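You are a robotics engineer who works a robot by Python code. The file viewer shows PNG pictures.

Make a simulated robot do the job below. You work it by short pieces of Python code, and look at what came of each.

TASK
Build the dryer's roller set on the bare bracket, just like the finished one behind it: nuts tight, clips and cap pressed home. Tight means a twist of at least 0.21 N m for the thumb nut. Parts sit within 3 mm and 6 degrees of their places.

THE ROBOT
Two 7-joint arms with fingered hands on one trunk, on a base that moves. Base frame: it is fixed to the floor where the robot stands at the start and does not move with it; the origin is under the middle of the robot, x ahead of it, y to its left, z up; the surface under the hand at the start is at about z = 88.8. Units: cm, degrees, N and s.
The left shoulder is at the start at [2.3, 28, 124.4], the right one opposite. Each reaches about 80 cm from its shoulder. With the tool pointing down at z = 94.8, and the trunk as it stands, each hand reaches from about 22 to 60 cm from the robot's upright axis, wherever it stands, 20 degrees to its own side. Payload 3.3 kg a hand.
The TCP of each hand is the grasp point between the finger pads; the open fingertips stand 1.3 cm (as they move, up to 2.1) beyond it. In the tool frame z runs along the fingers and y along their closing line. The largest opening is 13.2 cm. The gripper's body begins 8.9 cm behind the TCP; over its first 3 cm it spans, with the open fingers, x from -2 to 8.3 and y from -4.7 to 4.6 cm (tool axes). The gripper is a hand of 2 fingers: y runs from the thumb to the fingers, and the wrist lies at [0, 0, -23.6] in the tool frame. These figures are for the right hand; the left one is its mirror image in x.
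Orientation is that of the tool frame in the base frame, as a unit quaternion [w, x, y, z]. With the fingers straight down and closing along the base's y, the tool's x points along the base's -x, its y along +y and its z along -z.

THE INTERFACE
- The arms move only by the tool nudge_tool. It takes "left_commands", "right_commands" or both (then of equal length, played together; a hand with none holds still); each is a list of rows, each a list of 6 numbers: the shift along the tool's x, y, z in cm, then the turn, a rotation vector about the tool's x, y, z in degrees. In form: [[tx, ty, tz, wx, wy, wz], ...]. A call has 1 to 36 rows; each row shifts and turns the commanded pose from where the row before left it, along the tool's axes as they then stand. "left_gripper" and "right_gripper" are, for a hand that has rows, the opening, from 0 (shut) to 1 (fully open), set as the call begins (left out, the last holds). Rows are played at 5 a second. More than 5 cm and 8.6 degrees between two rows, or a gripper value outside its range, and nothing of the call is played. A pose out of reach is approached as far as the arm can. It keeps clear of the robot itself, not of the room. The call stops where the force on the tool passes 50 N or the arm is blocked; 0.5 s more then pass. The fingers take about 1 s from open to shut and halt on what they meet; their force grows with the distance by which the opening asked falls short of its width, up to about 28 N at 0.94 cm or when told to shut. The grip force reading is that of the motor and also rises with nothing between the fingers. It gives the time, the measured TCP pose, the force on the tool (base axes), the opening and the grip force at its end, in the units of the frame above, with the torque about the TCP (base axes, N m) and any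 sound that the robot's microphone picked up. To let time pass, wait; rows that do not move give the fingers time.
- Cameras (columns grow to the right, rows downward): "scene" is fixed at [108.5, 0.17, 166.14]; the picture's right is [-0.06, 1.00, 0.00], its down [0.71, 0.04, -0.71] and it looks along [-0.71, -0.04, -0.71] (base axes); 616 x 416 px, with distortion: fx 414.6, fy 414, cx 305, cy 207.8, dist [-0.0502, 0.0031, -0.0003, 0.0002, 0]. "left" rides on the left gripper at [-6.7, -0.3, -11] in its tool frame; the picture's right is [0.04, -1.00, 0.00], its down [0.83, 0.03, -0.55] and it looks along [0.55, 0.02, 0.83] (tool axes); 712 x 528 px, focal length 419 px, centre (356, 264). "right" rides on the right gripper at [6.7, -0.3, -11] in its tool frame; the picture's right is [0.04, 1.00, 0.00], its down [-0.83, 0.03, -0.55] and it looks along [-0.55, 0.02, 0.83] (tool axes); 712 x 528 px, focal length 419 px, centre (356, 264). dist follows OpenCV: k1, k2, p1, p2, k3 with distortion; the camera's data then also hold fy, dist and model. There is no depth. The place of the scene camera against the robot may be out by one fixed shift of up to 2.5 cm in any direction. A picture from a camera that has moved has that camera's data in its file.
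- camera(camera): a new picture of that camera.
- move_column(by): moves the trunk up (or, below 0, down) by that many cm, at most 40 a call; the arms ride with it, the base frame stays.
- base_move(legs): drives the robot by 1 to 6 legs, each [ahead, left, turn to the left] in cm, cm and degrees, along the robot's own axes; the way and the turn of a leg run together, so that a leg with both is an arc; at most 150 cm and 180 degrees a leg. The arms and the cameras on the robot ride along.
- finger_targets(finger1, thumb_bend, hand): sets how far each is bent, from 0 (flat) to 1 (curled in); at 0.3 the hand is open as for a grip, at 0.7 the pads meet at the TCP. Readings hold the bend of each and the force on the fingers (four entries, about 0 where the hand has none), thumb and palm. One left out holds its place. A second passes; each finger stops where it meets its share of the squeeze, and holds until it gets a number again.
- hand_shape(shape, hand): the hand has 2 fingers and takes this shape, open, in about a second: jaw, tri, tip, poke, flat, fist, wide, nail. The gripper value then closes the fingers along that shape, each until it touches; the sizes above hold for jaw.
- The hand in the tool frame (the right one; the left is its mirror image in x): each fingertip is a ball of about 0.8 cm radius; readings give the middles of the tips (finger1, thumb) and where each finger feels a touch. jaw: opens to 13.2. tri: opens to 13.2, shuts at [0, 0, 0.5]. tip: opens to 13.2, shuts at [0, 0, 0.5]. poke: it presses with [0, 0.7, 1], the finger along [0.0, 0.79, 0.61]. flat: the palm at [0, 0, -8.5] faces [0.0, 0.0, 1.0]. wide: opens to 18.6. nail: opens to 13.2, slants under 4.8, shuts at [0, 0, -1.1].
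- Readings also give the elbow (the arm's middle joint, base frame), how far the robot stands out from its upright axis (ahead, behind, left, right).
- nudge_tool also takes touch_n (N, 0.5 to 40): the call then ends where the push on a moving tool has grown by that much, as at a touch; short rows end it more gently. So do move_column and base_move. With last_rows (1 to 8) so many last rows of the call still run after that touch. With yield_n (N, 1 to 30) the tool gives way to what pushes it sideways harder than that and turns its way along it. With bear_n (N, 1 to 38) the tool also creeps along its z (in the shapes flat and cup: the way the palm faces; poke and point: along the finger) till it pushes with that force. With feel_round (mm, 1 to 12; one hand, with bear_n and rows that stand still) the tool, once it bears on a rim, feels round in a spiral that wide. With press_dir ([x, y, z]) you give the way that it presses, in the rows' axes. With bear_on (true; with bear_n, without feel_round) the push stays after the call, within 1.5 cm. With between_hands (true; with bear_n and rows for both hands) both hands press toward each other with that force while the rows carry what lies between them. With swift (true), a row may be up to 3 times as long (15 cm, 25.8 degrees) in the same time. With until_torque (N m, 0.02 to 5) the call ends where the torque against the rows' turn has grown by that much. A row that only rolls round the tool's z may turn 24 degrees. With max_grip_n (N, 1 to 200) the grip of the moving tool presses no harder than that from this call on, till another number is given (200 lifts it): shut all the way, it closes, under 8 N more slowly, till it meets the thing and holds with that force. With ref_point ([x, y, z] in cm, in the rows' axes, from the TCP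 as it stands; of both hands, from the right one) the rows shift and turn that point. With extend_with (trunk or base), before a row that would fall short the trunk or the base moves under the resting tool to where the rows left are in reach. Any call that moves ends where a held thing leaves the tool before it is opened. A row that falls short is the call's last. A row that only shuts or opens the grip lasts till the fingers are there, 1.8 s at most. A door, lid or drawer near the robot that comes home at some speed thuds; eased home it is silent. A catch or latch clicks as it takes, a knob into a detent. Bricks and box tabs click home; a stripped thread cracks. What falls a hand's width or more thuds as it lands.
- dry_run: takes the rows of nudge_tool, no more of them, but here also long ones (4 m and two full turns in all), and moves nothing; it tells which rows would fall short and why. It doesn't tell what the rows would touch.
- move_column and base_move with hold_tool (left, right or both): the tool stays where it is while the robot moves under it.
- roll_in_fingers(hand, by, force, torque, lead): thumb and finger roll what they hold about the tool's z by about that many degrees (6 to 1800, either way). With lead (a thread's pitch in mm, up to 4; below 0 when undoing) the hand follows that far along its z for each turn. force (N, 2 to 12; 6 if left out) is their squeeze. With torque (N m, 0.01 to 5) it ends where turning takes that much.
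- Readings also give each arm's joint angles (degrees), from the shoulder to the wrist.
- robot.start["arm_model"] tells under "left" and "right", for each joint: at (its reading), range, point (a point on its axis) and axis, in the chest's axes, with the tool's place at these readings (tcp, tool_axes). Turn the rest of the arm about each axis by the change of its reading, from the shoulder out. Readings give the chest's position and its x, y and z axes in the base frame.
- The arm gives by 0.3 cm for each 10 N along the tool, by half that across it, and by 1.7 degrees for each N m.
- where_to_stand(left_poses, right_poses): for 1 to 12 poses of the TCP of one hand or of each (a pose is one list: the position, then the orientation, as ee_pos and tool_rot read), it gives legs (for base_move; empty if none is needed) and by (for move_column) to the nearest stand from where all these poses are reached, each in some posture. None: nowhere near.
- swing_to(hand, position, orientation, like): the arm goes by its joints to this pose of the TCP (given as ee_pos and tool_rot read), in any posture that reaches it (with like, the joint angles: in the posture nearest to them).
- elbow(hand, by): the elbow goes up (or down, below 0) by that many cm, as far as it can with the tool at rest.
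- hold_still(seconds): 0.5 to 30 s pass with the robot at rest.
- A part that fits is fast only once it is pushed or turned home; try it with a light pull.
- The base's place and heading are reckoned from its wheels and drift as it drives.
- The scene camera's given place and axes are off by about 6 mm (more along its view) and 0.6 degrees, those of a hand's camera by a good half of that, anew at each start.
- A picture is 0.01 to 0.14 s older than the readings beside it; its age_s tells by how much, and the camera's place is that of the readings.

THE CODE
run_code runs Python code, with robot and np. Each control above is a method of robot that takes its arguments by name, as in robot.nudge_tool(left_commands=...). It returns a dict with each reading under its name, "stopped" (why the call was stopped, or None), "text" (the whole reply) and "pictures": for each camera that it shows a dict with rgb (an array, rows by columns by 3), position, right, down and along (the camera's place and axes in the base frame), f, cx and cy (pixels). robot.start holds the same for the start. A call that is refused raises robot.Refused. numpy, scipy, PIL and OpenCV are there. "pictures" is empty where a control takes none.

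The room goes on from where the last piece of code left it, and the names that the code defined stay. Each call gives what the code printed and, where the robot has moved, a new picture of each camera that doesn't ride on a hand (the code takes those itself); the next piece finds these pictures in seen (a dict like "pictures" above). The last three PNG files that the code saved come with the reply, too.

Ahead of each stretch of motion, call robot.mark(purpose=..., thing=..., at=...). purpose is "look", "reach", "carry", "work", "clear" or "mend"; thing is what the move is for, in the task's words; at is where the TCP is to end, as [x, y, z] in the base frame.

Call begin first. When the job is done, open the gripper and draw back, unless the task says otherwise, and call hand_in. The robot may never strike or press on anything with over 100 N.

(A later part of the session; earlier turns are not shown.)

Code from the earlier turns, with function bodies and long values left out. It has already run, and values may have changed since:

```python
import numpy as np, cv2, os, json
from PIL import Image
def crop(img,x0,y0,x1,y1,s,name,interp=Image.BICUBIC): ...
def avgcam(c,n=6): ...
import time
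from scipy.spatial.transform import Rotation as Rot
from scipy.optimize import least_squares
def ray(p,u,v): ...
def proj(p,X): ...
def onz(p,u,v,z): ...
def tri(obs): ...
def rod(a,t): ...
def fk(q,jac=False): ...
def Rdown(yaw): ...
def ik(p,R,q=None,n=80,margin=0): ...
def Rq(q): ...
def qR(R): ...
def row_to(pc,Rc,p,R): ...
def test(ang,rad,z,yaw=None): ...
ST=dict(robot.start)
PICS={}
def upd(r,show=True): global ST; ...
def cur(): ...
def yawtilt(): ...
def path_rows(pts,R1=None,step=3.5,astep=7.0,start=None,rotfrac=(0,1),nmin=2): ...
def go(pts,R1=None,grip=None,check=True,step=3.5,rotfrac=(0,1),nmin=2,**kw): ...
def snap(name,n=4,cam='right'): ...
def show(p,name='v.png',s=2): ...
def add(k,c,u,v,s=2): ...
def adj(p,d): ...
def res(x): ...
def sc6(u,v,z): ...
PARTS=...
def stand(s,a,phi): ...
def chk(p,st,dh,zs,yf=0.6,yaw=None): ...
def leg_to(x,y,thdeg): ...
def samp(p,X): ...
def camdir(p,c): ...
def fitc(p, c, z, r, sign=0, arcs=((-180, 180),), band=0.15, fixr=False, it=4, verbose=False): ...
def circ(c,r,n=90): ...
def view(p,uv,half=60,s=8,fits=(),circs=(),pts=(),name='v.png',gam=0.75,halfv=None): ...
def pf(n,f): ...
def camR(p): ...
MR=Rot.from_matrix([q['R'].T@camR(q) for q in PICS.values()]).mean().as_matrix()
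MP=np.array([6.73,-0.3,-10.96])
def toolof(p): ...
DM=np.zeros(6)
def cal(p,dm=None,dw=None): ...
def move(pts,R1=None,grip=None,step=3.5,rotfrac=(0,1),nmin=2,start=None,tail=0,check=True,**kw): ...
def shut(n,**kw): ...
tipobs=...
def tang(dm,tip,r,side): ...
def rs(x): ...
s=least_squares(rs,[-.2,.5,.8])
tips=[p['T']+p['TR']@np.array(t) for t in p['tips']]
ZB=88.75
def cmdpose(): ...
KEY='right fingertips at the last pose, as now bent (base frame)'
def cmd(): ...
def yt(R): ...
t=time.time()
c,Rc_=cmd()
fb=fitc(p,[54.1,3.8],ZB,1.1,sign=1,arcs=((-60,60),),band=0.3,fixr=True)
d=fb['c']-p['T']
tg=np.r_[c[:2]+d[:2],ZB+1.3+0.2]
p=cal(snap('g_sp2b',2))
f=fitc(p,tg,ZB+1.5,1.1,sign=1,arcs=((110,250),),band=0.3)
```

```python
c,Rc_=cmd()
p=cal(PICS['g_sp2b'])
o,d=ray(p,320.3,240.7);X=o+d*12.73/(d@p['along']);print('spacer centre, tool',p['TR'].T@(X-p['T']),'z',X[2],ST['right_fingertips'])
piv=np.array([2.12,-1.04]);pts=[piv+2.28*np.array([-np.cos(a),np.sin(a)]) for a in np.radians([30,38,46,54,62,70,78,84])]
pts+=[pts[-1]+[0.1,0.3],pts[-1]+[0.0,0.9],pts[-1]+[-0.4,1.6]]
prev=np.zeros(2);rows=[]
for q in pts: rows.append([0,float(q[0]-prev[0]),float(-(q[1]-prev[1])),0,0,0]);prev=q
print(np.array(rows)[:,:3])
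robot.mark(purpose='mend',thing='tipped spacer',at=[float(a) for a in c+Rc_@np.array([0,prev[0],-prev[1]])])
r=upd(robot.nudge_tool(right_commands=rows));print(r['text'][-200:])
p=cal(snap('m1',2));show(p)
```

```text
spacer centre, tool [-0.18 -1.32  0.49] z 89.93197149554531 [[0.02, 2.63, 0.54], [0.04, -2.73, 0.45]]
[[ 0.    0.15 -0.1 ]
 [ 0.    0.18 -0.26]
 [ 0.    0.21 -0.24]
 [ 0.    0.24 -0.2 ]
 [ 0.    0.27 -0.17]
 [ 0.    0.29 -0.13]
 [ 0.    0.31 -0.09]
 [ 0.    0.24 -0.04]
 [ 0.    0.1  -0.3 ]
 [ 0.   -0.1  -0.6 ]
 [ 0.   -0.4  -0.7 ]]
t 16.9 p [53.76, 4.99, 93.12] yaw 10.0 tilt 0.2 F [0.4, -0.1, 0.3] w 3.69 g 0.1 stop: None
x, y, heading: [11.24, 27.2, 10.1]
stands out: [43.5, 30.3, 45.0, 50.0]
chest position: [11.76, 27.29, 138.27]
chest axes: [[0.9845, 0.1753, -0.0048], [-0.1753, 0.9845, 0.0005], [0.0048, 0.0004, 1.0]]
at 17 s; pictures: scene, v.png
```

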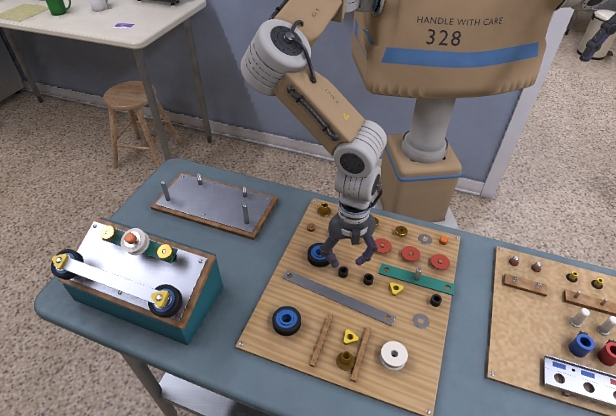

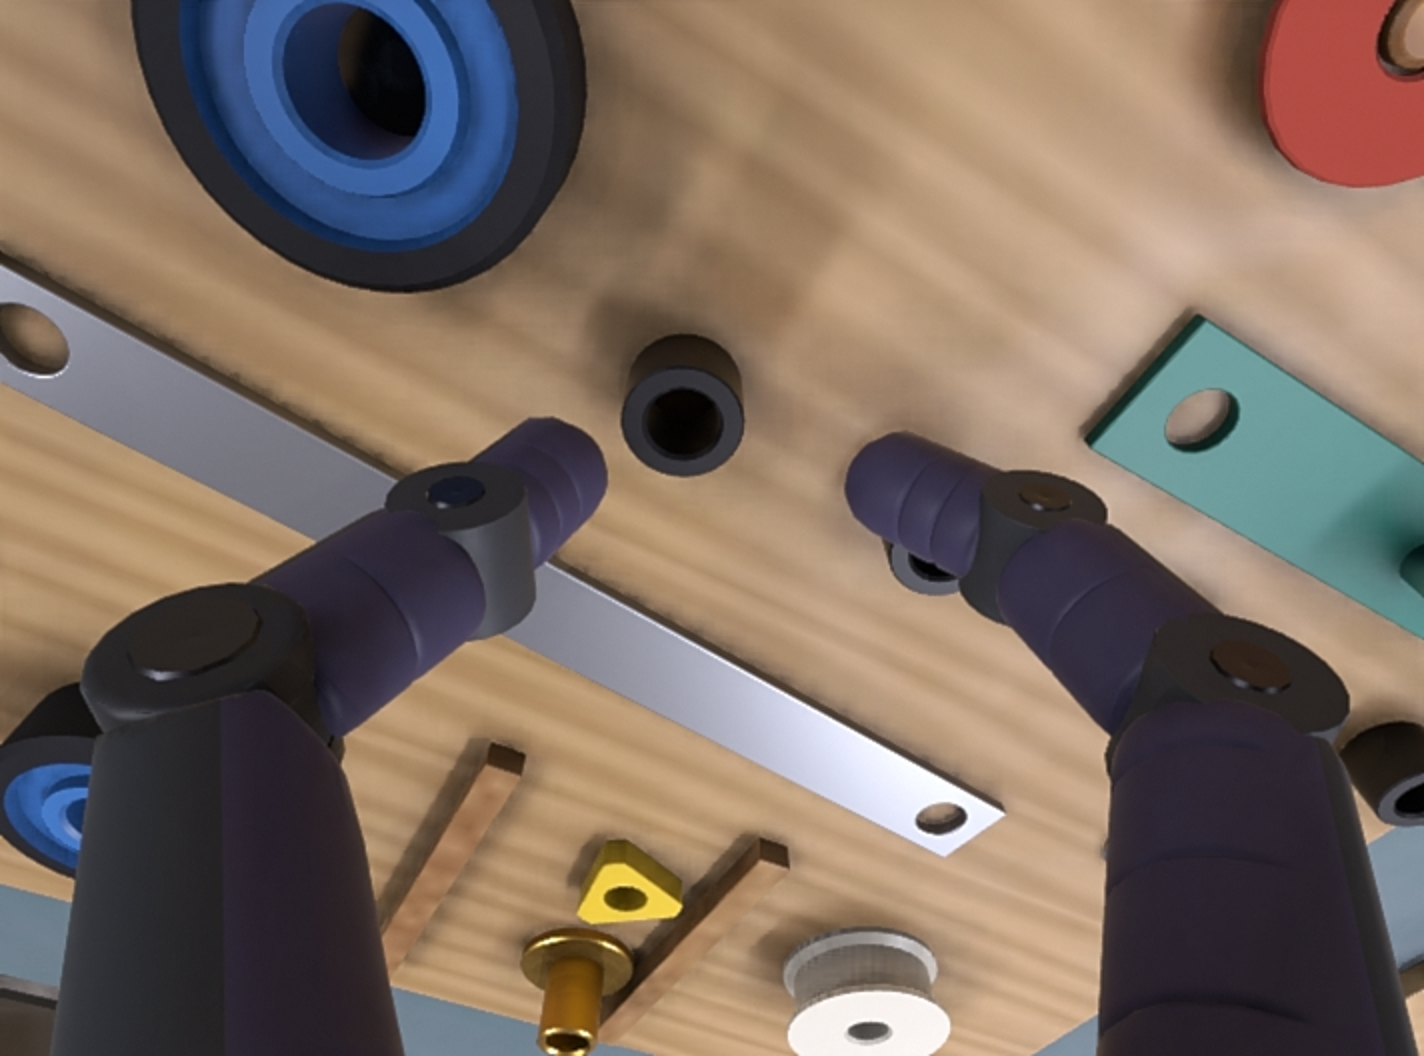

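```python
def look(name,n=3):
    p=snap(name,n);p['cmd'],p['cmdR']=cmd();return cal2(p)
def cal2(p,dm=None):
    t,R=toolof(p);T=(t+p['cmd'])/2 if p.get('loaded') is None else t
    return cal(p,dm,np.r_[T-t,0,0,0])
def rel(p,X): return p['TR'].T@(np.array(X)-p['T'])
def tgt(p,X,z): return np.r_[p['cmd'][:2]+(np.array(X)-p['T'])[:2],z]
def cyl(p,c,r,z0,z1,band=0.3,far=(100,260),near=(-65,65),sign=1):
    f=fitc(p,c,z1,r,sign=sign,arcs=(far,),band=band,fixr=True);f=fitc(p,f['c'],z1,r,sign=sign,arcs=(far,),band=0.06)
    fb=fitc(p,f['c'],z0,r,sign=sign,arcs=(near,),band=0.15,fixr=True);pf('top',f);pf('bot',fb);return f,fb
p=look('m1');print(p['T'],p['cmd'],p['tcp'])
f,fb=cyl(p,onz(p,341,210,ZB+1.55),1.1,ZB+.03,ZB+1.56)
tg=tgt(p,(f['c']+fb['c'])/2,ZB+1.5)
robot.mark(purpose='reach',thing='spacer',at=[float(a) for a in tg])
r=move([np.r_[tg[:2],92.0],tg],Rdown(10),step=1.2,start=(p['cmd'],p['cmdR']))
p=look('g_sp2c');print(p['T'],p['cmd'],p['tcp'])
f,fb=cyl(p,tg,1.1,ZB+.03,ZB+1.56);print(rel(p,f['c']))
view(p,(360,235),half=140,halfv=80,s=5,fits=[f,fb])
```

```text
[53.75  5.02 93.1 ] [53.79  5.1  93.1 ] [53.76  4.99 93.12]
top [54.19  4.33 90.31] r 1.090 inl 1.00
bot [54.23  4.33 88.78] r 1.100 inl 1.00
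t 18.1 p [54.37, 4.39, 90.2] yaw 10.1 tilt 0.1 F [0.2, 0.0, 1.5] w 3.69 g 0.2 stop: None
[54.26  4.37 90.21] [54.25  4.4  90.25] [54.37  4.39 90.2 ]
top [54.17  4.24 90.31] r 1.096 inl 1.00
bot [54.2   4.24 88.78] r 1.100 inl 1.00
[ 0.12 -0.11 -0.1 ]
at 18 s; pictures: scene, v.png
```

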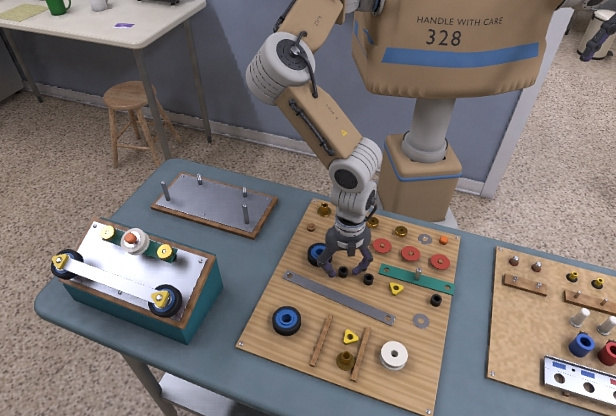

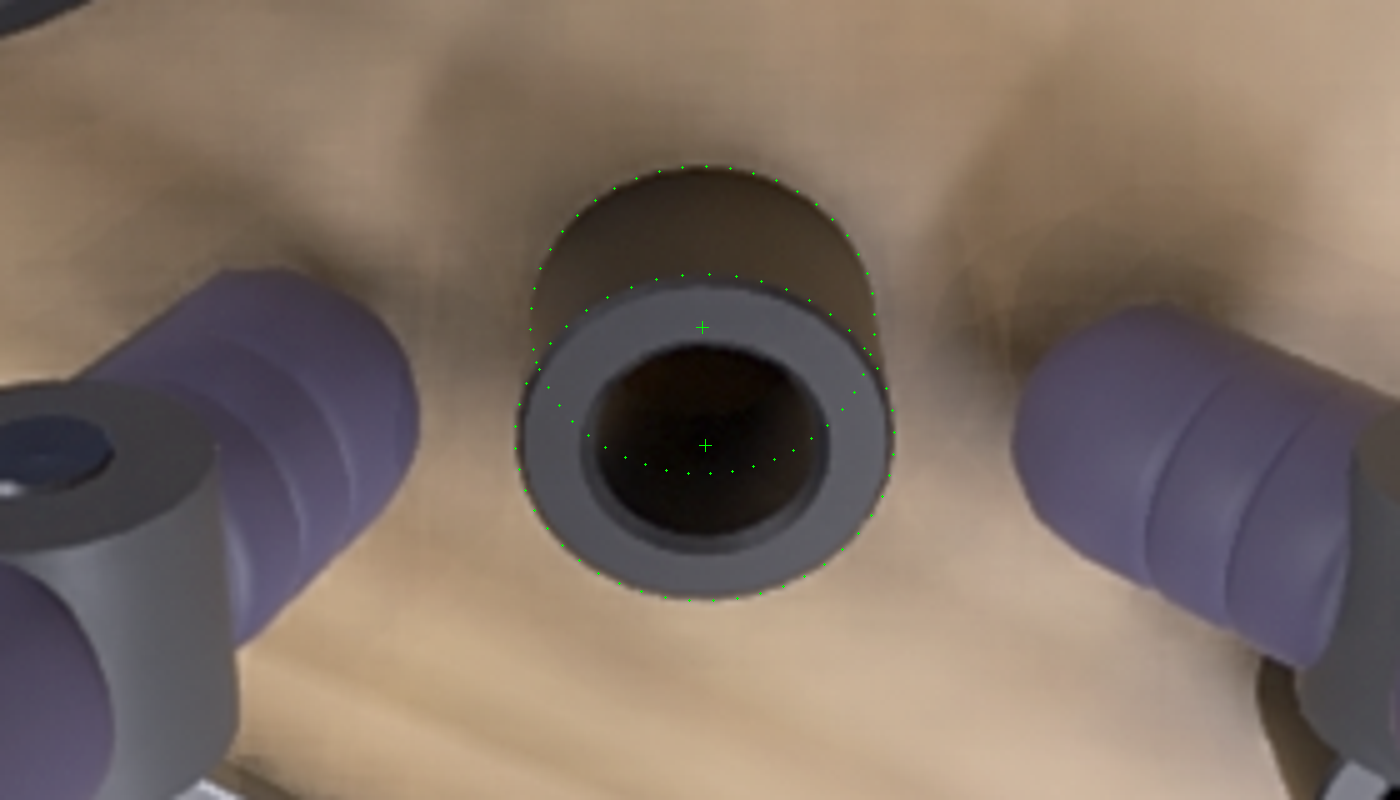

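```python
r=shut(12);print(r.get('right_touch'))
p=look('c_sp2c');print(p['T'],p['cmd'],p['tcp'])
f,fb=cyl(p,tg,1.1,ZB+.03,ZB+1.56,far=(120,240));print(rel(p,f['c']),rel(p,fb['c']))
view(p,(360,235),half=140,halfv=80,s=5,fits=[f,fb])
```

```text
t 19.5 p [54.39, 4.39, 90.2] yaw 10.1 tilt 0.1 F [0.3, -0.4, -0.2] w 1.75 g 12.2 stop: None
[[-0.05, 1.66, 0.54], [0.02, -1.51, 0.31]] [10.8, 0.1, 0.0, 0.0, 10.5, 0.0]
[[0.01, 1.1, 0.49], [-0.01, -0.85, 0.36]]
[54.24  4.38 90.21] [54.2   4.43 90.24] [54.39  4.39 90.2 ]
top [54.08  4.46 90.31] r 1.106 inl 1.00
bot [54.12  4.46 88.78] r 1.100 inl 1.00
[ 0.14  0.11 -0.1 ] [0.11 0.09 1.43]
at 20 s; pictures: scene, v.png
```

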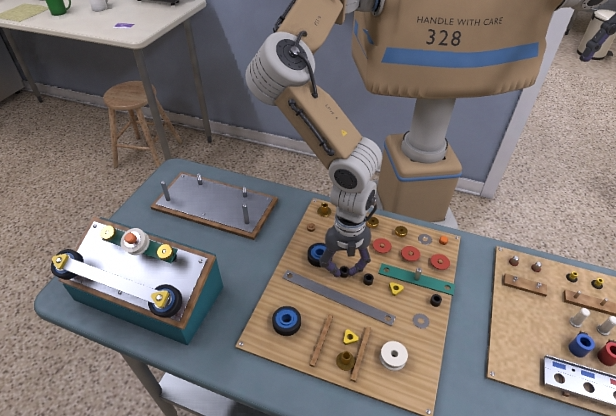

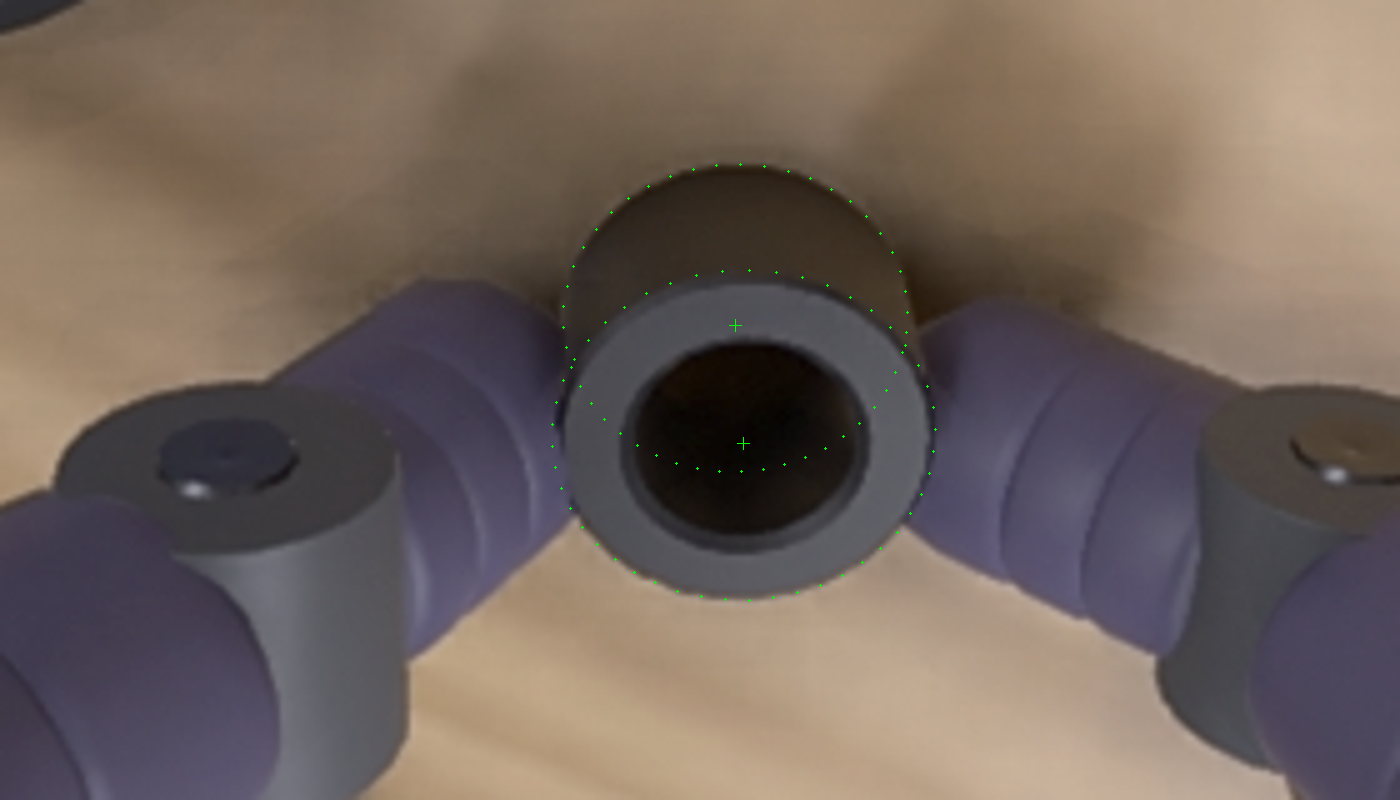

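```python
r1c,r2c,r0c,r3c=[cal(PICS[k]) for k in('r1','r2','r0','r3')]
def t2(*a): return tri([(c,u/2-.5,v/2-.5) for c,u,v in a])
print('postA',*t2((r1c,353,111),(r2c,459,71)))
print('postB',*t2((r1c,952,324),(r2c,890,232),(r0c,582,248)))
print('studB',*t2((r1c,930,40),(r2c,870,19)))
print('screw',*t2((r1c,669,219),(r2c,682,161),(r0c,324,146)))
print('strapA s0',*t2((r1c,1084,549),(r2c,1012,436),(r0c,833,504.6)),' s1',*t2((r3c,487,134),(cal(PICS['h_sp2']),143,317)))
print('roll2 s0',onz(r2c,988/2-.5,582/2-.5,90.9),onz(r0c,409.8,341.2,90.9),' s1',onz(r3c,478/2-.5,336/2-.5,90.9))
print('armA s0',onz(r2c,1269/2-.5,388/2-.5,89),onz(r0c,580.4,222.1,89),' s1',onz(r3c,787/2-.5,123/2-.5,89))
for z in (92,92.3): print('studB',onz(r1c,464.5,19.5,z))
```

```text
postA [ 33.89 -41.48  95.84] [0.07, 0.07]
postB [ 40.62 -19.49  95.48] [0.11, 0.19, 0.08]
studB [ 30.92 -22.38  97.1 ] [0.08, 0.08]
screw [ 38.54 -30.9   89.46] [0.05, 0.07, 0.03]
strapA s0 [55.51 -7.47 89.03] [0.04, 0.11, 0.07]  s1 [55.65 -7.7  89.02] [0.05, 0.05]
roll2 s0 [66.74 -7.23 90.9 ] [66.98 -7.02 90.9 ]  s1 [67.09 -7.07 90.9 ]
armA s0 [51.13  8.91 89.  ] [51.3   9.16 89.  ]  s1 [51.35  8.91 89.  ]
studB [ 31.25 -21.27  92.  ]
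studB [ 31.23 -21.33  92.3 ]
at 20 s; pictures: none, as the robot has not moved
```

```python
YB=-25
TG={'postA':np.array([34.0,-41.7,95.6]),'postB':np.array([40.7,-19.65,95.6]),'studB':np.array([31.35,-21.5,92.2]),'studA':np.array([27.2,-34.9,92.2])}
c=p['cmd']
robot.mark(purpose='carry',thing='spacer',at=[31.35,-21.5,90.9])
r=move([c+[0,0,2.0],c+[-3,-2,8.0],[34,-14,100],[31.4,-21.3,98.0]],Rdown(YB),start=(p['cmd'],p['cmdR']),rotfrac=(0.1,0.95))
print(r['right_fingertips'],r['right_joint angles'])
p=look('h_studB');print(p['T'],p['cmd'],p['tcp']);show(p)
```

```text
t 23.7 p [31.33, -21.3, 97.95] yaw -24.7 tilt 0.2 F [0.0, -0.2, 0.2] w 1.7 g 11.8 stop: None
[[-0.05, 1.66, 0.54], [0.02, -1.51, 0.31]] [89.0, 111.4, -118.1, 126.0, -65.5, -16.5, 45.8]
[ 31.36 -21.3   97.96] [ 31.43 -21.27  97.98] [ 31.33 -21.3   97.95]
at 24 s; pictures: scene, v.png
```

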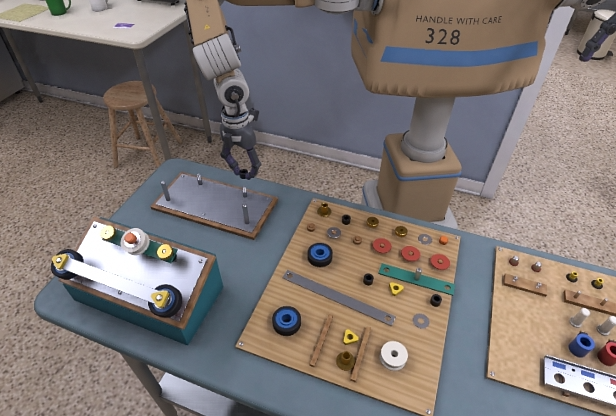

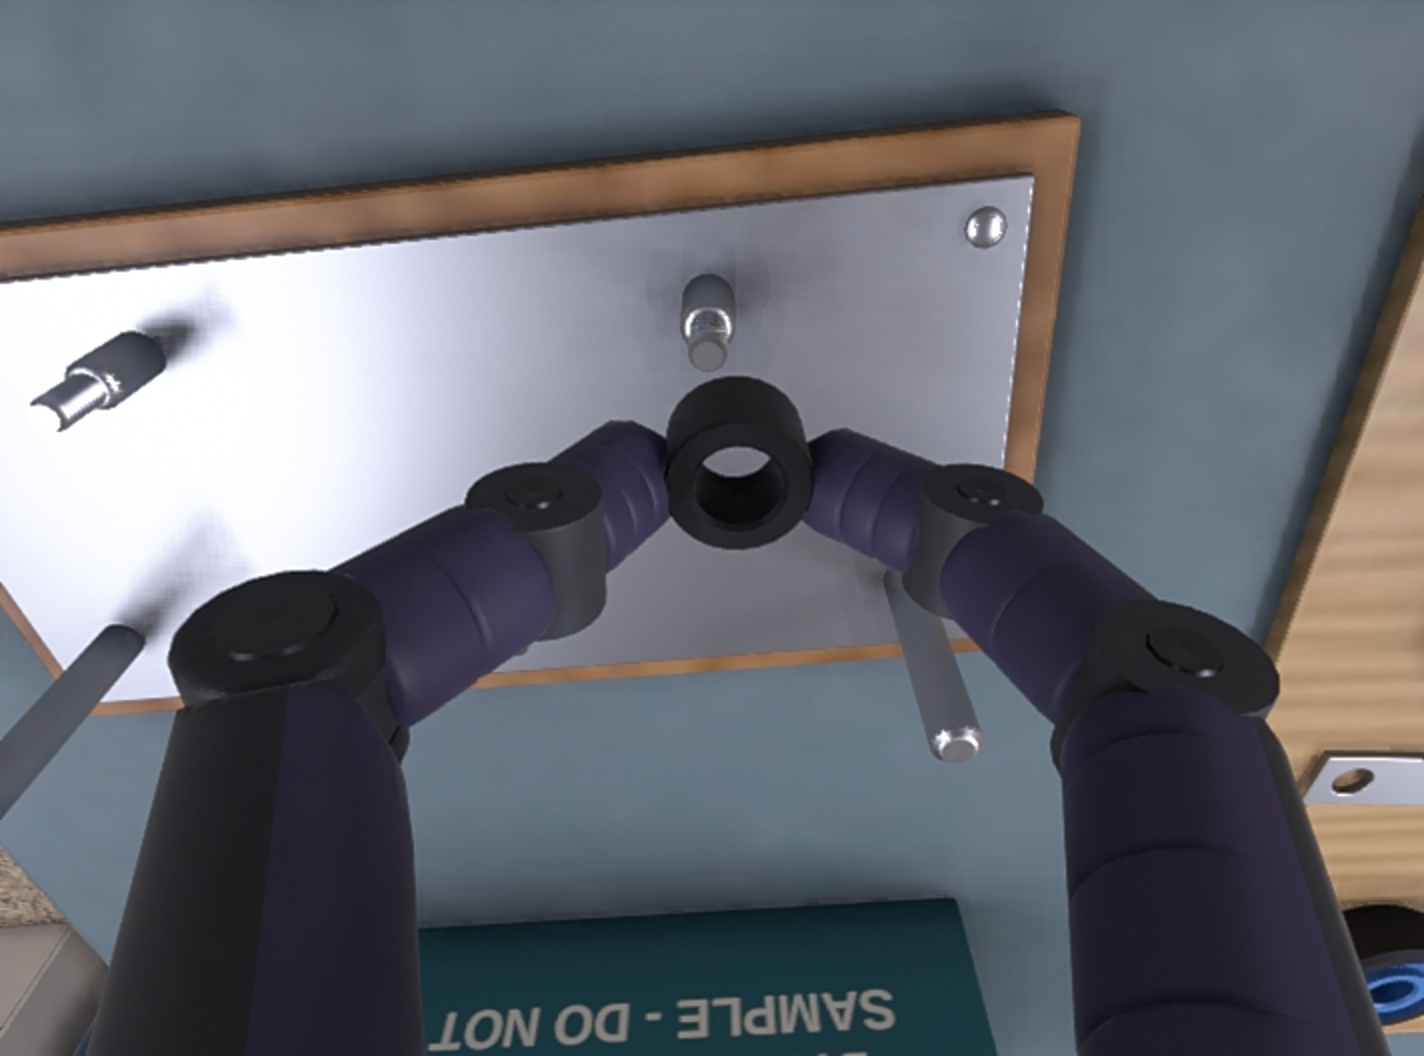

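```python
r3c=cal(PICS['r3'])
fa=fitc(r3c,onz(r3c,393,61,89.05),89.05,.67);fb_=fitc(r3c,onz(r3c,487,120,89.05),89.05,.67);pf('armA',fa);pf('armB',fb_);print(np.linalg.norm(fa['c']-fb_['c']))
fa=fitc(r3c,onz(r3c,243,66.5,89.0),89.0,.67);fb_=fitc(r3c,onz(r3c,399,178,89.0),89.0,.67);pf('strapA',fa);pf('strapB',fb_);print(np.linalg.norm(fa['c']-fb_['c']))
p=cal2(PICS['h_studB'])
a=view(p,(354,165),half=45,s=12,name=None);b=view(p,(48,190),half=45,s=12,name=None);c_=view(p,(477,360),half=45,s=12,name=None)
Image.fromarray(np.vstack([np.hstack([a,b])])).save('v.png');Image.fromarray(c_).save('w.png')
for z in (89.2,89.5):
    f1=fitc(p,onz(p,354,149,z),z,0.6,sign=1,arcs=((-80,80),),band=0.2);f2=fitc(p,onz(p,67,179,z),z,0.6,sign=1,arcs=((-80,80),),band=0.2);pf('B base',f1);pf('A base',f2);print(np.linalg.norm(f1['c']-f2['c']))
for z in (92.2,92.6):
    f1=fitc(p,onz(p,353.5,175,z),z,0.38,sign=1,arcs=((100,260),),band=0.1);pf('B top',f1)
```

```text
armA [51.38  8.91 89.05] r 0.673 inl 1.00
armB [55.28 21.93 89.05] r 0.688 inl 1.00
13.595002278464516
strapA [55.66 -7.68 89.  ] r 0.679 inl 1.00
strapB [64.93 13.42 89.  ] r 0.677 inl 1.00
23.045888111382556
B base [ 31.27 -21.63  89.2 ] r 0.611 inl 1.00
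A base [ 27.25 -34.86  89.2 ] r 0.574 inl 0.82
13.818351854131391
B base [ 31.18 -21.59  89.5 ] r 0.605 inl 1.00
A base [ 27.22 -34.61  89.5 ] r 0.564 inl 0.82
13.602106738067864
B top [ 31.39 -21.69  92.2 ] r 0.398 inl 1.00
B top [ 31.25 -21.62  92.6 ] r 0.387 inl 1.00
at 24 s; pictures: w.png
```

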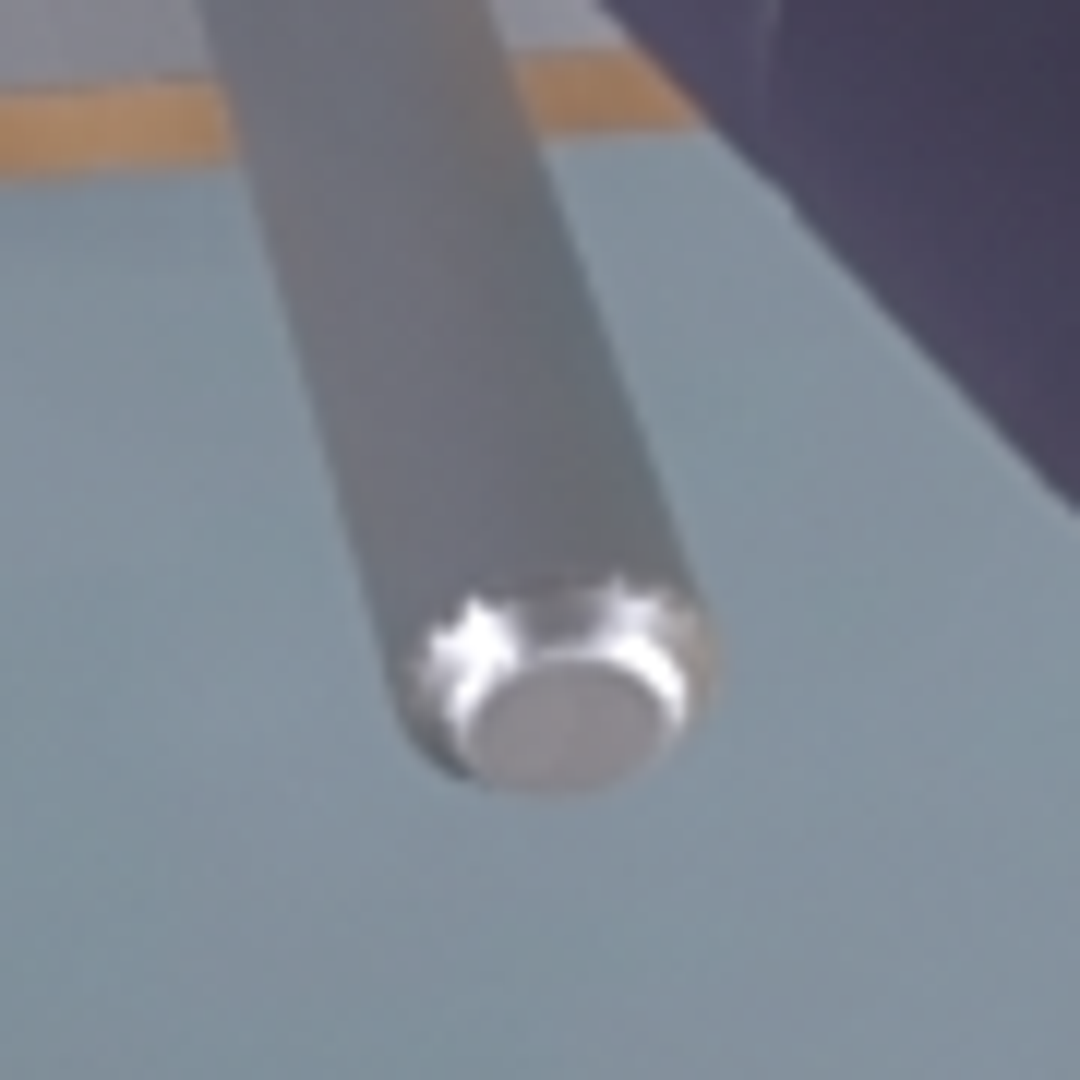

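```python
ZP=89.47
def held(p,c_tool,r,zt,arcs,sign=1,band=0.2,fixr=True):
    # fit a circle that rides with the tool at tool depth zt
    X=p['T']+p['TR']@np.array([c_tool[0],c_tool[1],zt]);f=fitc(p,X,X[2],r,sign=sign,arcs=arcs,band=band,fixr=fixr);f['t']=rel(p,f['c']);return f
def aim(p,Xtarget,Xheld,z):
    return np.r_[p['cmd'][:2]+(np.array(Xtarget)-np.array(Xheld))[:2],z]
f1=fitc(p,[31.19,-21.59],ZP,0.6,sign=1,arcs=((-80,80),),band=0.1,fixr=True);pf('stud',f1)
hb=held(p,(0.11,0.09),1.1,1.43,((-65,65),));ht=held(p,(0.14,0.11),1.1,-0.1,((120,240),));print(hb['t'],ht['t'])
tg=aim(p,f1['c'],hb['c'],93.4);print(tg)
r=move([np.r_[tg[:2],95.5],tg],Rdown(YB),step=1.5,start=(p['cmd'],p['cmdR']))
p=look('i_studB');print(p['T'],p['cmd'],p['tcp'])
f1=fitc(p,[31.19,-21.59],ZP,0.6,sign=1,arcs=((-60,60),),band=0.1,fixr=True);pf('stud',f1);print(rel(p,f1['c']))
hb=held(p,(0.11,0.09),1.1,1.43,((-65,65),));print(hb['t'])
view(p,(360,215),half=110,halfv=80,s=6,fits=[f1,hb])
```

```text
stud [ 31.18 -21.6   89.47] r 0.600 inl 1.00
[0.1  0.11 1.43] [ 0.14  0.12 -0.1 ]
[ 31.3  -21.72  93.4 ]
t 25.1 p [31.07, -21.74, 93.52] yaw -24.7 tilt 0.2 F [0.1, 0.1, 0.0] w 1.7 g 11.5 stop: None
[ 31.24 -21.77  93.41] [ 31.3  -21.73  93.39] [ 31.07 -21.74  93.52]
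stud [ 31.24 -21.64  89.47] r 0.600 inl 1.00
[0.03 0.12 3.94]
[0.1  0.11 1.43]
at 25 s; pictures: scene, v.png
```

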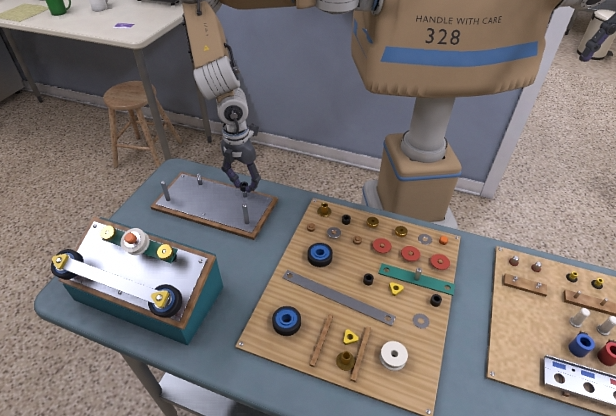

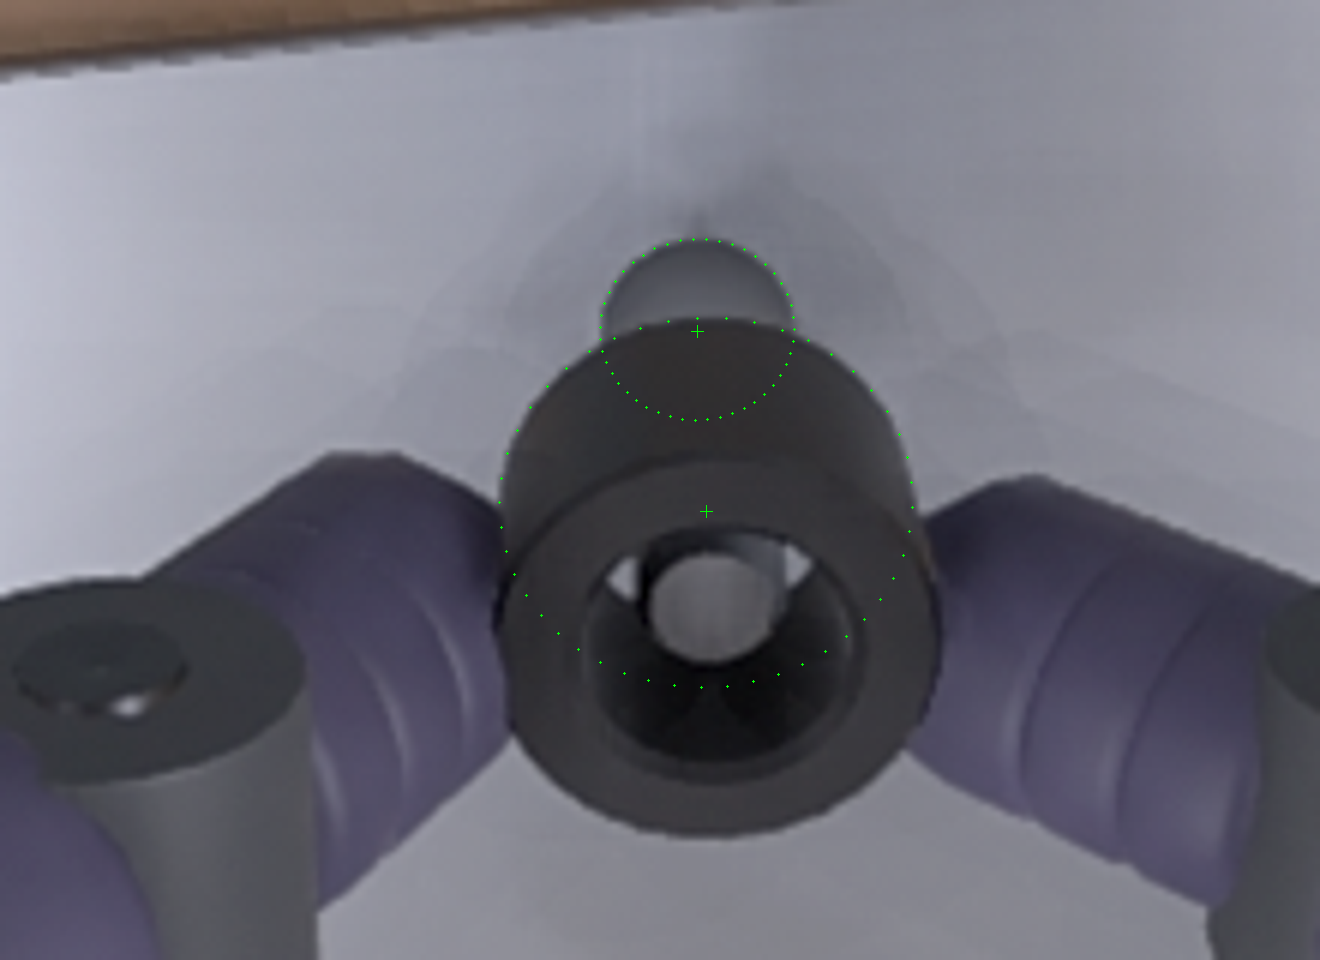

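```python
d=(f1['c']-hb['c'])*0.6;tg=np.r_[p['cmd'][:2]+d[:2],90.7]
r=move([np.r_[tg[:2],92.8],tg],Rdown(YB),step=0.5,start=(p['cmd'],p['cmdR']),touch_n=4)
p=look('s_studB');print(p['T'],p['cmd'],p['tcp'],r['right_fingertips'])
hb=held(p,(0.11,0.09),1.1,1.43,((-65,65),));print(hb['t'])
ft=fitc(p,[31.2,-21.6],92.75,0.36,band=0.1);pf('top',ft)
view(p,(360,235),half=110,halfv=80,s=6,fits=[hb,ft])
```

```text
t 27.3 p [31.24, -21.75, 91.02] yaw -24.7 tilt 0.2 F [-0.9, 0.1, 0.1] w 1.7 g 12.5 stop: stopped in row 8 (right hand): the force on the tool changed by as much as was asked; the commanded pose now lies on the row's line, as far along as the tool got
[ 31.33 -21.63  90.96] [ 31.36 -21.77  90.92] [ 31.24 -21.75  91.02] [[0.01, 1.59, 0.47], [0.02, -1.51, 0.31]]
[0.11 0.1  1.43]
top [ 31.24 -21.54  92.75] r 0.393 inl 0.73
at 27 s; pictures: scene, v.png
```

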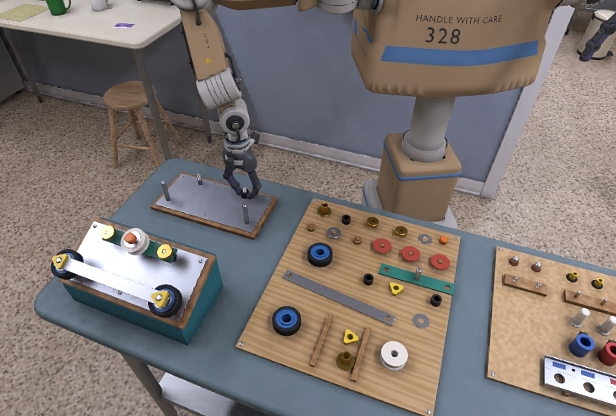

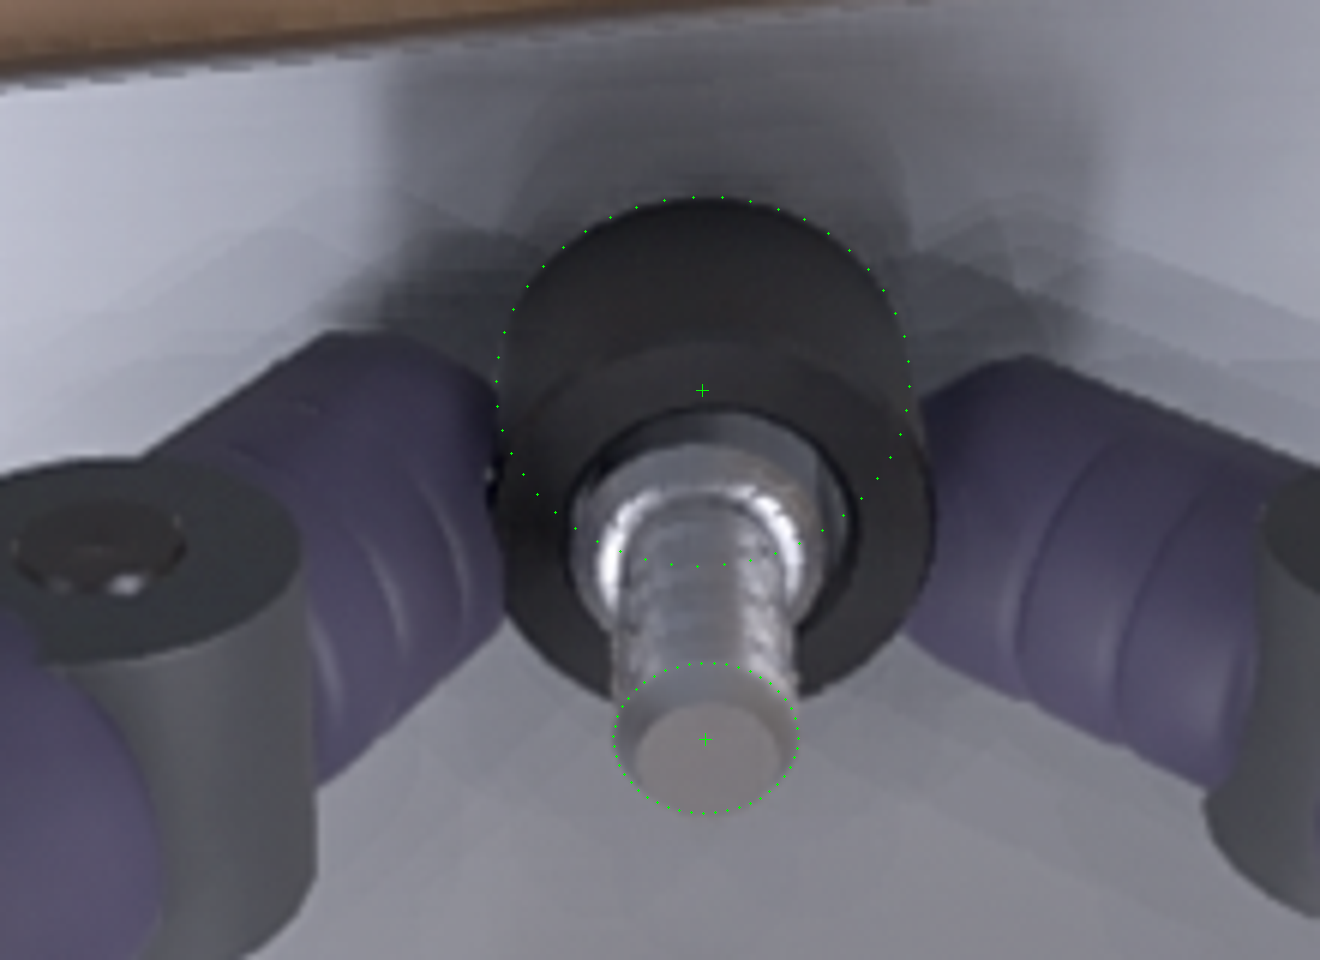

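```python
ZP=89.5
r0c,r2c,r3c=[cal(PICS[k]) for k in('r0','r2','r3')]
off=np.array([0.15,-0.2,0])
def p3(u,v,z): return onz(r3c,u/2-.5,v/2-.5,z)
def p0(u,v,z): return onz(r0c,340+u/3.5-.5,v/3.5-.5,z)+off
PM={'sp1':p0(889,296,90.35),'bush1':p0(712,147,91.3),'nut1':p0(1145,338,90.2),'w1':p0(703,476,89.7),
'red1':p3(893,36,89.7),'red2':p3(992,105,89.7),'red3':p3(1085,169,89.7),'w2':p3(1101,13,88.9),'cap':p3(1177,45,90.2),'roll1':p3(613,51,90.9),'sp3':p3(781,210,90.35),'sp4':p3(977,330,90.35),
'clip1':p3(866,259,89.55),'clip2':p3(669,403,89.55),'w3':p3(896,378,88.9),'roll2':p3(478,336,90.9),'pulley':p3(774,479,90.9),'bush2':p3(642,472,91.3),'arm':np.array([53.33,15.42,89.05]),'strap':np.array([60.3,2.87,89])}
PM['nut2']=PARTS['nut2']+PM['nut1']-PARTS['nut1']
for k in PM:print(k,PM[k],PM[k]-PARTS[k])
TG['studB']=np.array([31.22,-21.6,92.85]);TG['studA']=np.array([27.2,-34.6,92.85])
def rows_for(pts,R1,start,step=3.5,rotfrac=(0,1)): return path_rows(pts,R1,step=step,rotfrac=rotfrac,start=start)
def play(rows,grip=None,check=True,**kw):
    if check:
        t=robot.dry_run(right_commands=rows)['text']
        if not t.startswith('every'): raise RuntimeError(t)
    if grip is not None: kw['right_gripper']=float(grip)
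    return upd(robot.nudge_tool(right_commands=rows,**kw))
def fl(v): return [round(float(a),2) for a in v]
def leave_to(name,thing,hover,yaw,w,zup,zgrasp,wrel=None,ztrav=99.5,still=1,start=None):
    # let go, rise straight off the post, then swing over to hover above the next part
    c,R=cmd() if start is None else start;h=np.array(hover,float);u=(h-c)[:2];L=np.linalg.norm(u);u/=L
    zt=max(ztrav,zup+1)
    robot.mark(purpose='clear',thing=name,at=fl([c[0],c[1],zup]))
    play([[0]*6]*still+rows_for([[c[0],c[1],zup]],R,(c,R),step=2.5),grip=(w if wrel is None else wrel)/13.2)
    c,R=np.array([c[0],c[1],zup]),R
    robot.mark(purpose='reach',thing=thing,at=fl([h[0],h[1],zgrasp]))
    return play(rows_for([np.r_[c[:2]+u*4,zt],np.r_[h[:2]-u*min(9,L*.3),max(zt-1,h[2]+2)],h],Rdown(yaw),(c,R),step=4,rotfrac=(0.05,0.95)),grip=w/13.2)
r=leave_to('spacer','second spacer',np.r_[PM['sp1'][:2],93.3],10,3.7,95.5,90.25,start=(p['cmd'],p['cmdR']))
p=look('h_sp1');print(p['T'],p['cmd'],p['tcp'])
f,fb=cyl(p,PM['sp1'],1.1,ZB+.03,ZB+1.56,band=0.5)
view(p,(356,200),half=350,halfv=200,s=2,fits=[f,fb])
```

```text
sp1 [38.01  4.88 90.35] [ 0.6  -0.71 -0.05]
bush1 [35.01 -0.59 91.3 ] [ 0.58 -0.57 -0.1 ]
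nut1 [38.72 11.47 90.2 ] [ 0.55 -0.72 -0.1 ]
w1 [42.58  1.97 89.7 ] [ 0.37 -0.62 -0.1 ]
red1 [45.97 13.26 89.7 ] [ 0.29 -0.83 -0.1 ]
red2 [47.93 19.73 89.7 ] [ 0.27 -0.91 -0.1 ]
red3 [49.88 26.3  89.7 ] [ 0.15 -0.89 -0.1 ]
w2 [42.56 23.94 88.9 ] [ 0.3  -0.96 -0.05]
cap [43.09 28.05 90.2 ] [ 0.17 -0.98  0.  ]
roll1 [49.79 -1.14 90.9 ] [ 0.41 -0.56 -0.1 ]
sp3 [55.74  9.65 90.35] [ 0.5  -0.77 -0.05]
sp4 [60.09 23.66 90.35] [ 0.25 -0.98 -0.05]
clip1 [57.56 15.59 89.55] [ 0.27 -0.78 -0.05]
clip2 [69.64  5.59 89.55] [ 0.08 -0.62 -0.05]
w3 [64.83 20.2  88.9 ] [-0.01 -0.78 -0.05]
roll2 [67.09 -7.07 90.9 ] [ 0.26 -0.43 -0.1 ]
pulley [73.11 13.77 90.9 ] [-0.13 -0.75  0.  ]
bush2 [74.31  4.67 91.3 ] [ 0.05 -0.73 -0.1 ]
arm [53.33 15.42 89.05] [ 0.38 -0.88 -0.05]
strap [60.3   2.87 89.  ] [ 0.29 -1.08 -0.1 ]
nut2 [41.37 18.29 90.2 ] [ 0.55 -0.72 -0.1 ]
t 29.6 p [31.29, -21.73, 95.55] yaw -24.8 tilt 0.0 F [-0.6, -1.1, 0.7] w 3.66 g 0.1 stop: None
t 33.0 p [37.82, 4.83, 93.51] yaw 9.8 tilt 0.1 F [0.0, 1.2, 0.3] w 3.66 g 0.0 stop: None
[37.93  4.96 93.4 ] [38.03  4.9  93.38] [37.82  4.83 93.51]
top [38.1   5.06 90.31] r 1.096 inl 1.00
bot [38.13  5.06 88.78] r 1.100 inl 1.00
at 33 s; pictures: scene, v.png
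```

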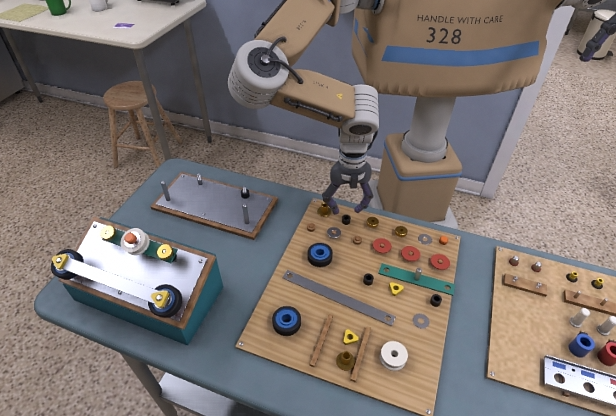

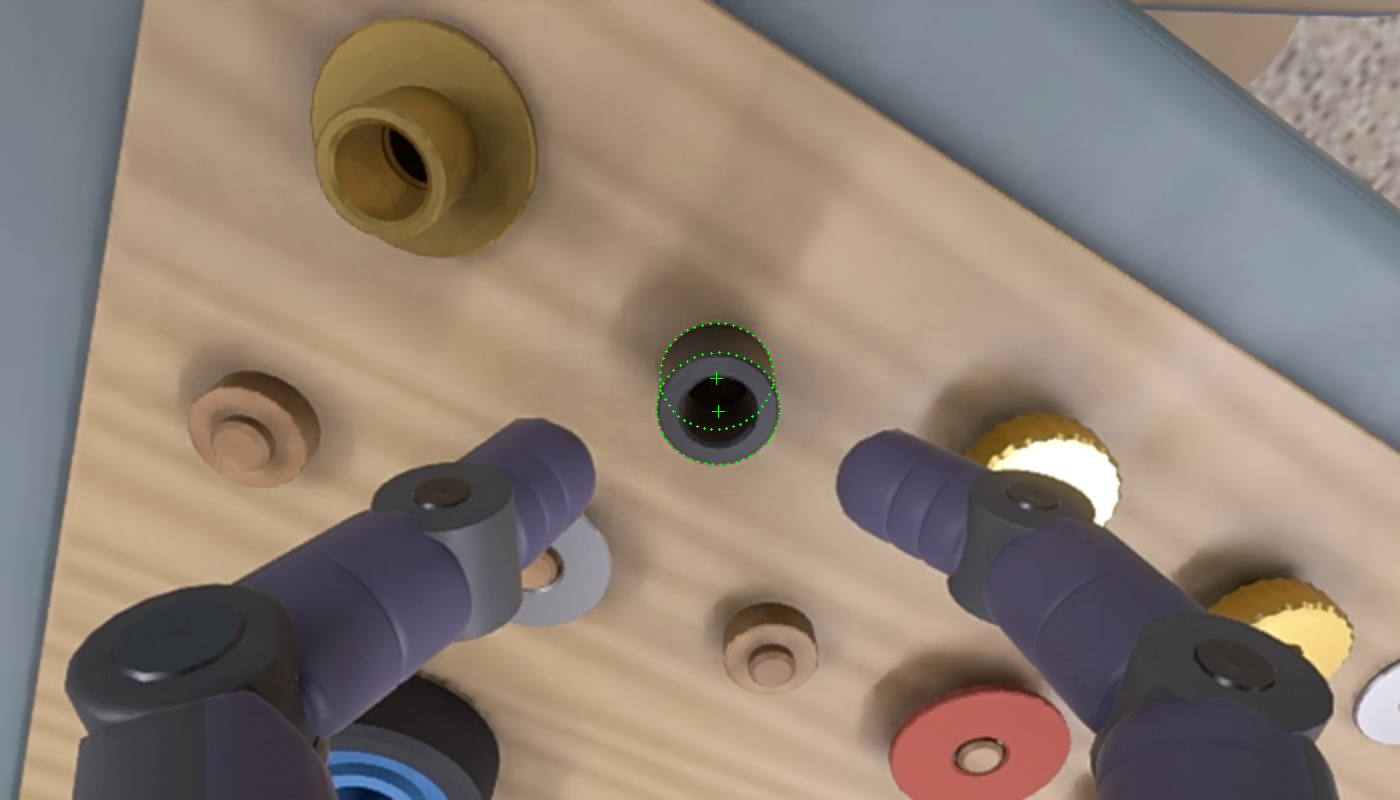

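```python
def descend(p,X,z,yaw=None,step=1.3,**kw):
    tg=tgt(p,X,z);R1=p['cmdR'] if yaw is None else Rdown(yaw)
    play(rows_for([np.r_[tg[:2],(z+p['cmd'][2])/2+0.3],tg],R1,(p['cmd'],p['cmdR']),step=step),**kw);return tg
def carry(thing,hover,yaw,zend,start,ztrav=99.5,zlift=2.0,via=None):
    c,R=start;h=np.array(hover,float);u=(h-c)[:2];L=np.linalg.norm(u);u/=L;zt=max(ztrav,h[2]+1)
    robot.mark(purpose='carry',thing=thing,at=fl([h[0],h[1],zend]))
    pts=[c+[0,0,zlift],np.r_[c[:2]+u*min(5,L*.25),max(c[2]+zlift+3,zt-2.5)],np.r_[c[:2]+u*L*.5,zt],np.r_[h[:2]-u*min(3,L*.15),max(zt-1.5,h[2]+.8)],h] if via is None else via+[h]
    return play(rows_for(pts,Rdown(yaw),(c,R),step=3.8,rotfrac=(0.1,0.9)))
def grip_spacer(p,X,name,yaw):
    tg=descend(p,X,ZB+1.5,yaw);shut(12);q=look('c_'+name)
    f,fb=cyl(q,tg,1.1,ZB+.03,ZB+1.56,far=(120,240));print(rel(q,f['c']),rel(q,fb['c']))
    assert 1.5<ST['right_width']<2.3 and fb['inl']>.8
    return q,rel(q,fb['c'])
q,hb_t=grip_spacer(p,(f['c']+fb['c'])/2,'sp1',10)
r=carry('spacer',np.r_[TG['studA'][:2],94.9],YB,90.95,(q['cmd'],q['cmdR']))
p=look('h_studA');print(p['T'],p['cmd'],p['tcp'])
f1=fitc(p,TG['studA'],ZP,0.6,sign=1,arcs=((-70,70),),band=0.35,fixr=True);pf('stud',f1);print(rel(p,f1['c']))
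hb=held(p,hb_t,1.1,hb_t[2],((-65,65),));print(hb['t'])
view(p,(360,205),half=110,halfv=80,s=6,fits=[f1,hb])
```

```text
t 34.2 p [38.22, 5.13, 90.19] yaw 9.8 tilt 0.3 F [-0.1, 0.0, 0.7] w 3.68 g 0.1 stop: None
t 35.8 p [38.23, 5.09, 90.14] yaw 9.8 tilt 0.2 F [0.4, -0.1, -0.2] w 1.88 g 5.6 stop: None
[[-0.08, 1.51, 0.57], [-0.01, -1.68, 0.38]] [5.3, 0.0, 0.1, 0.1, 5.4, 0.1]
top [37.97  4.86 90.31] r 1.098 inl 1.00
bot [38.    4.86 88.78] r 1.100 inl 0.97
[ 0.24 -0.06 -0.14] [ 0.21 -0.06  1.39]
t 42.0 p [27.15, -34.49, 94.76] yaw -24.7 tilt 0.3 F [-0.7, 1.1, 0.2] w 1.78 g 5.5 stop: None
[ 27.25 -34.61  94.85] [ 27.21 -34.55  94.95] [ 27.15 -34.49  94.76]
stud [ 27.28 -34.59  89.5 ] r 0.600 inl 1.00
[-0.05  0.04  5.35]
[ 0.3  -0.01  1.39]
at 42 s; pictures: scene, v.png
```

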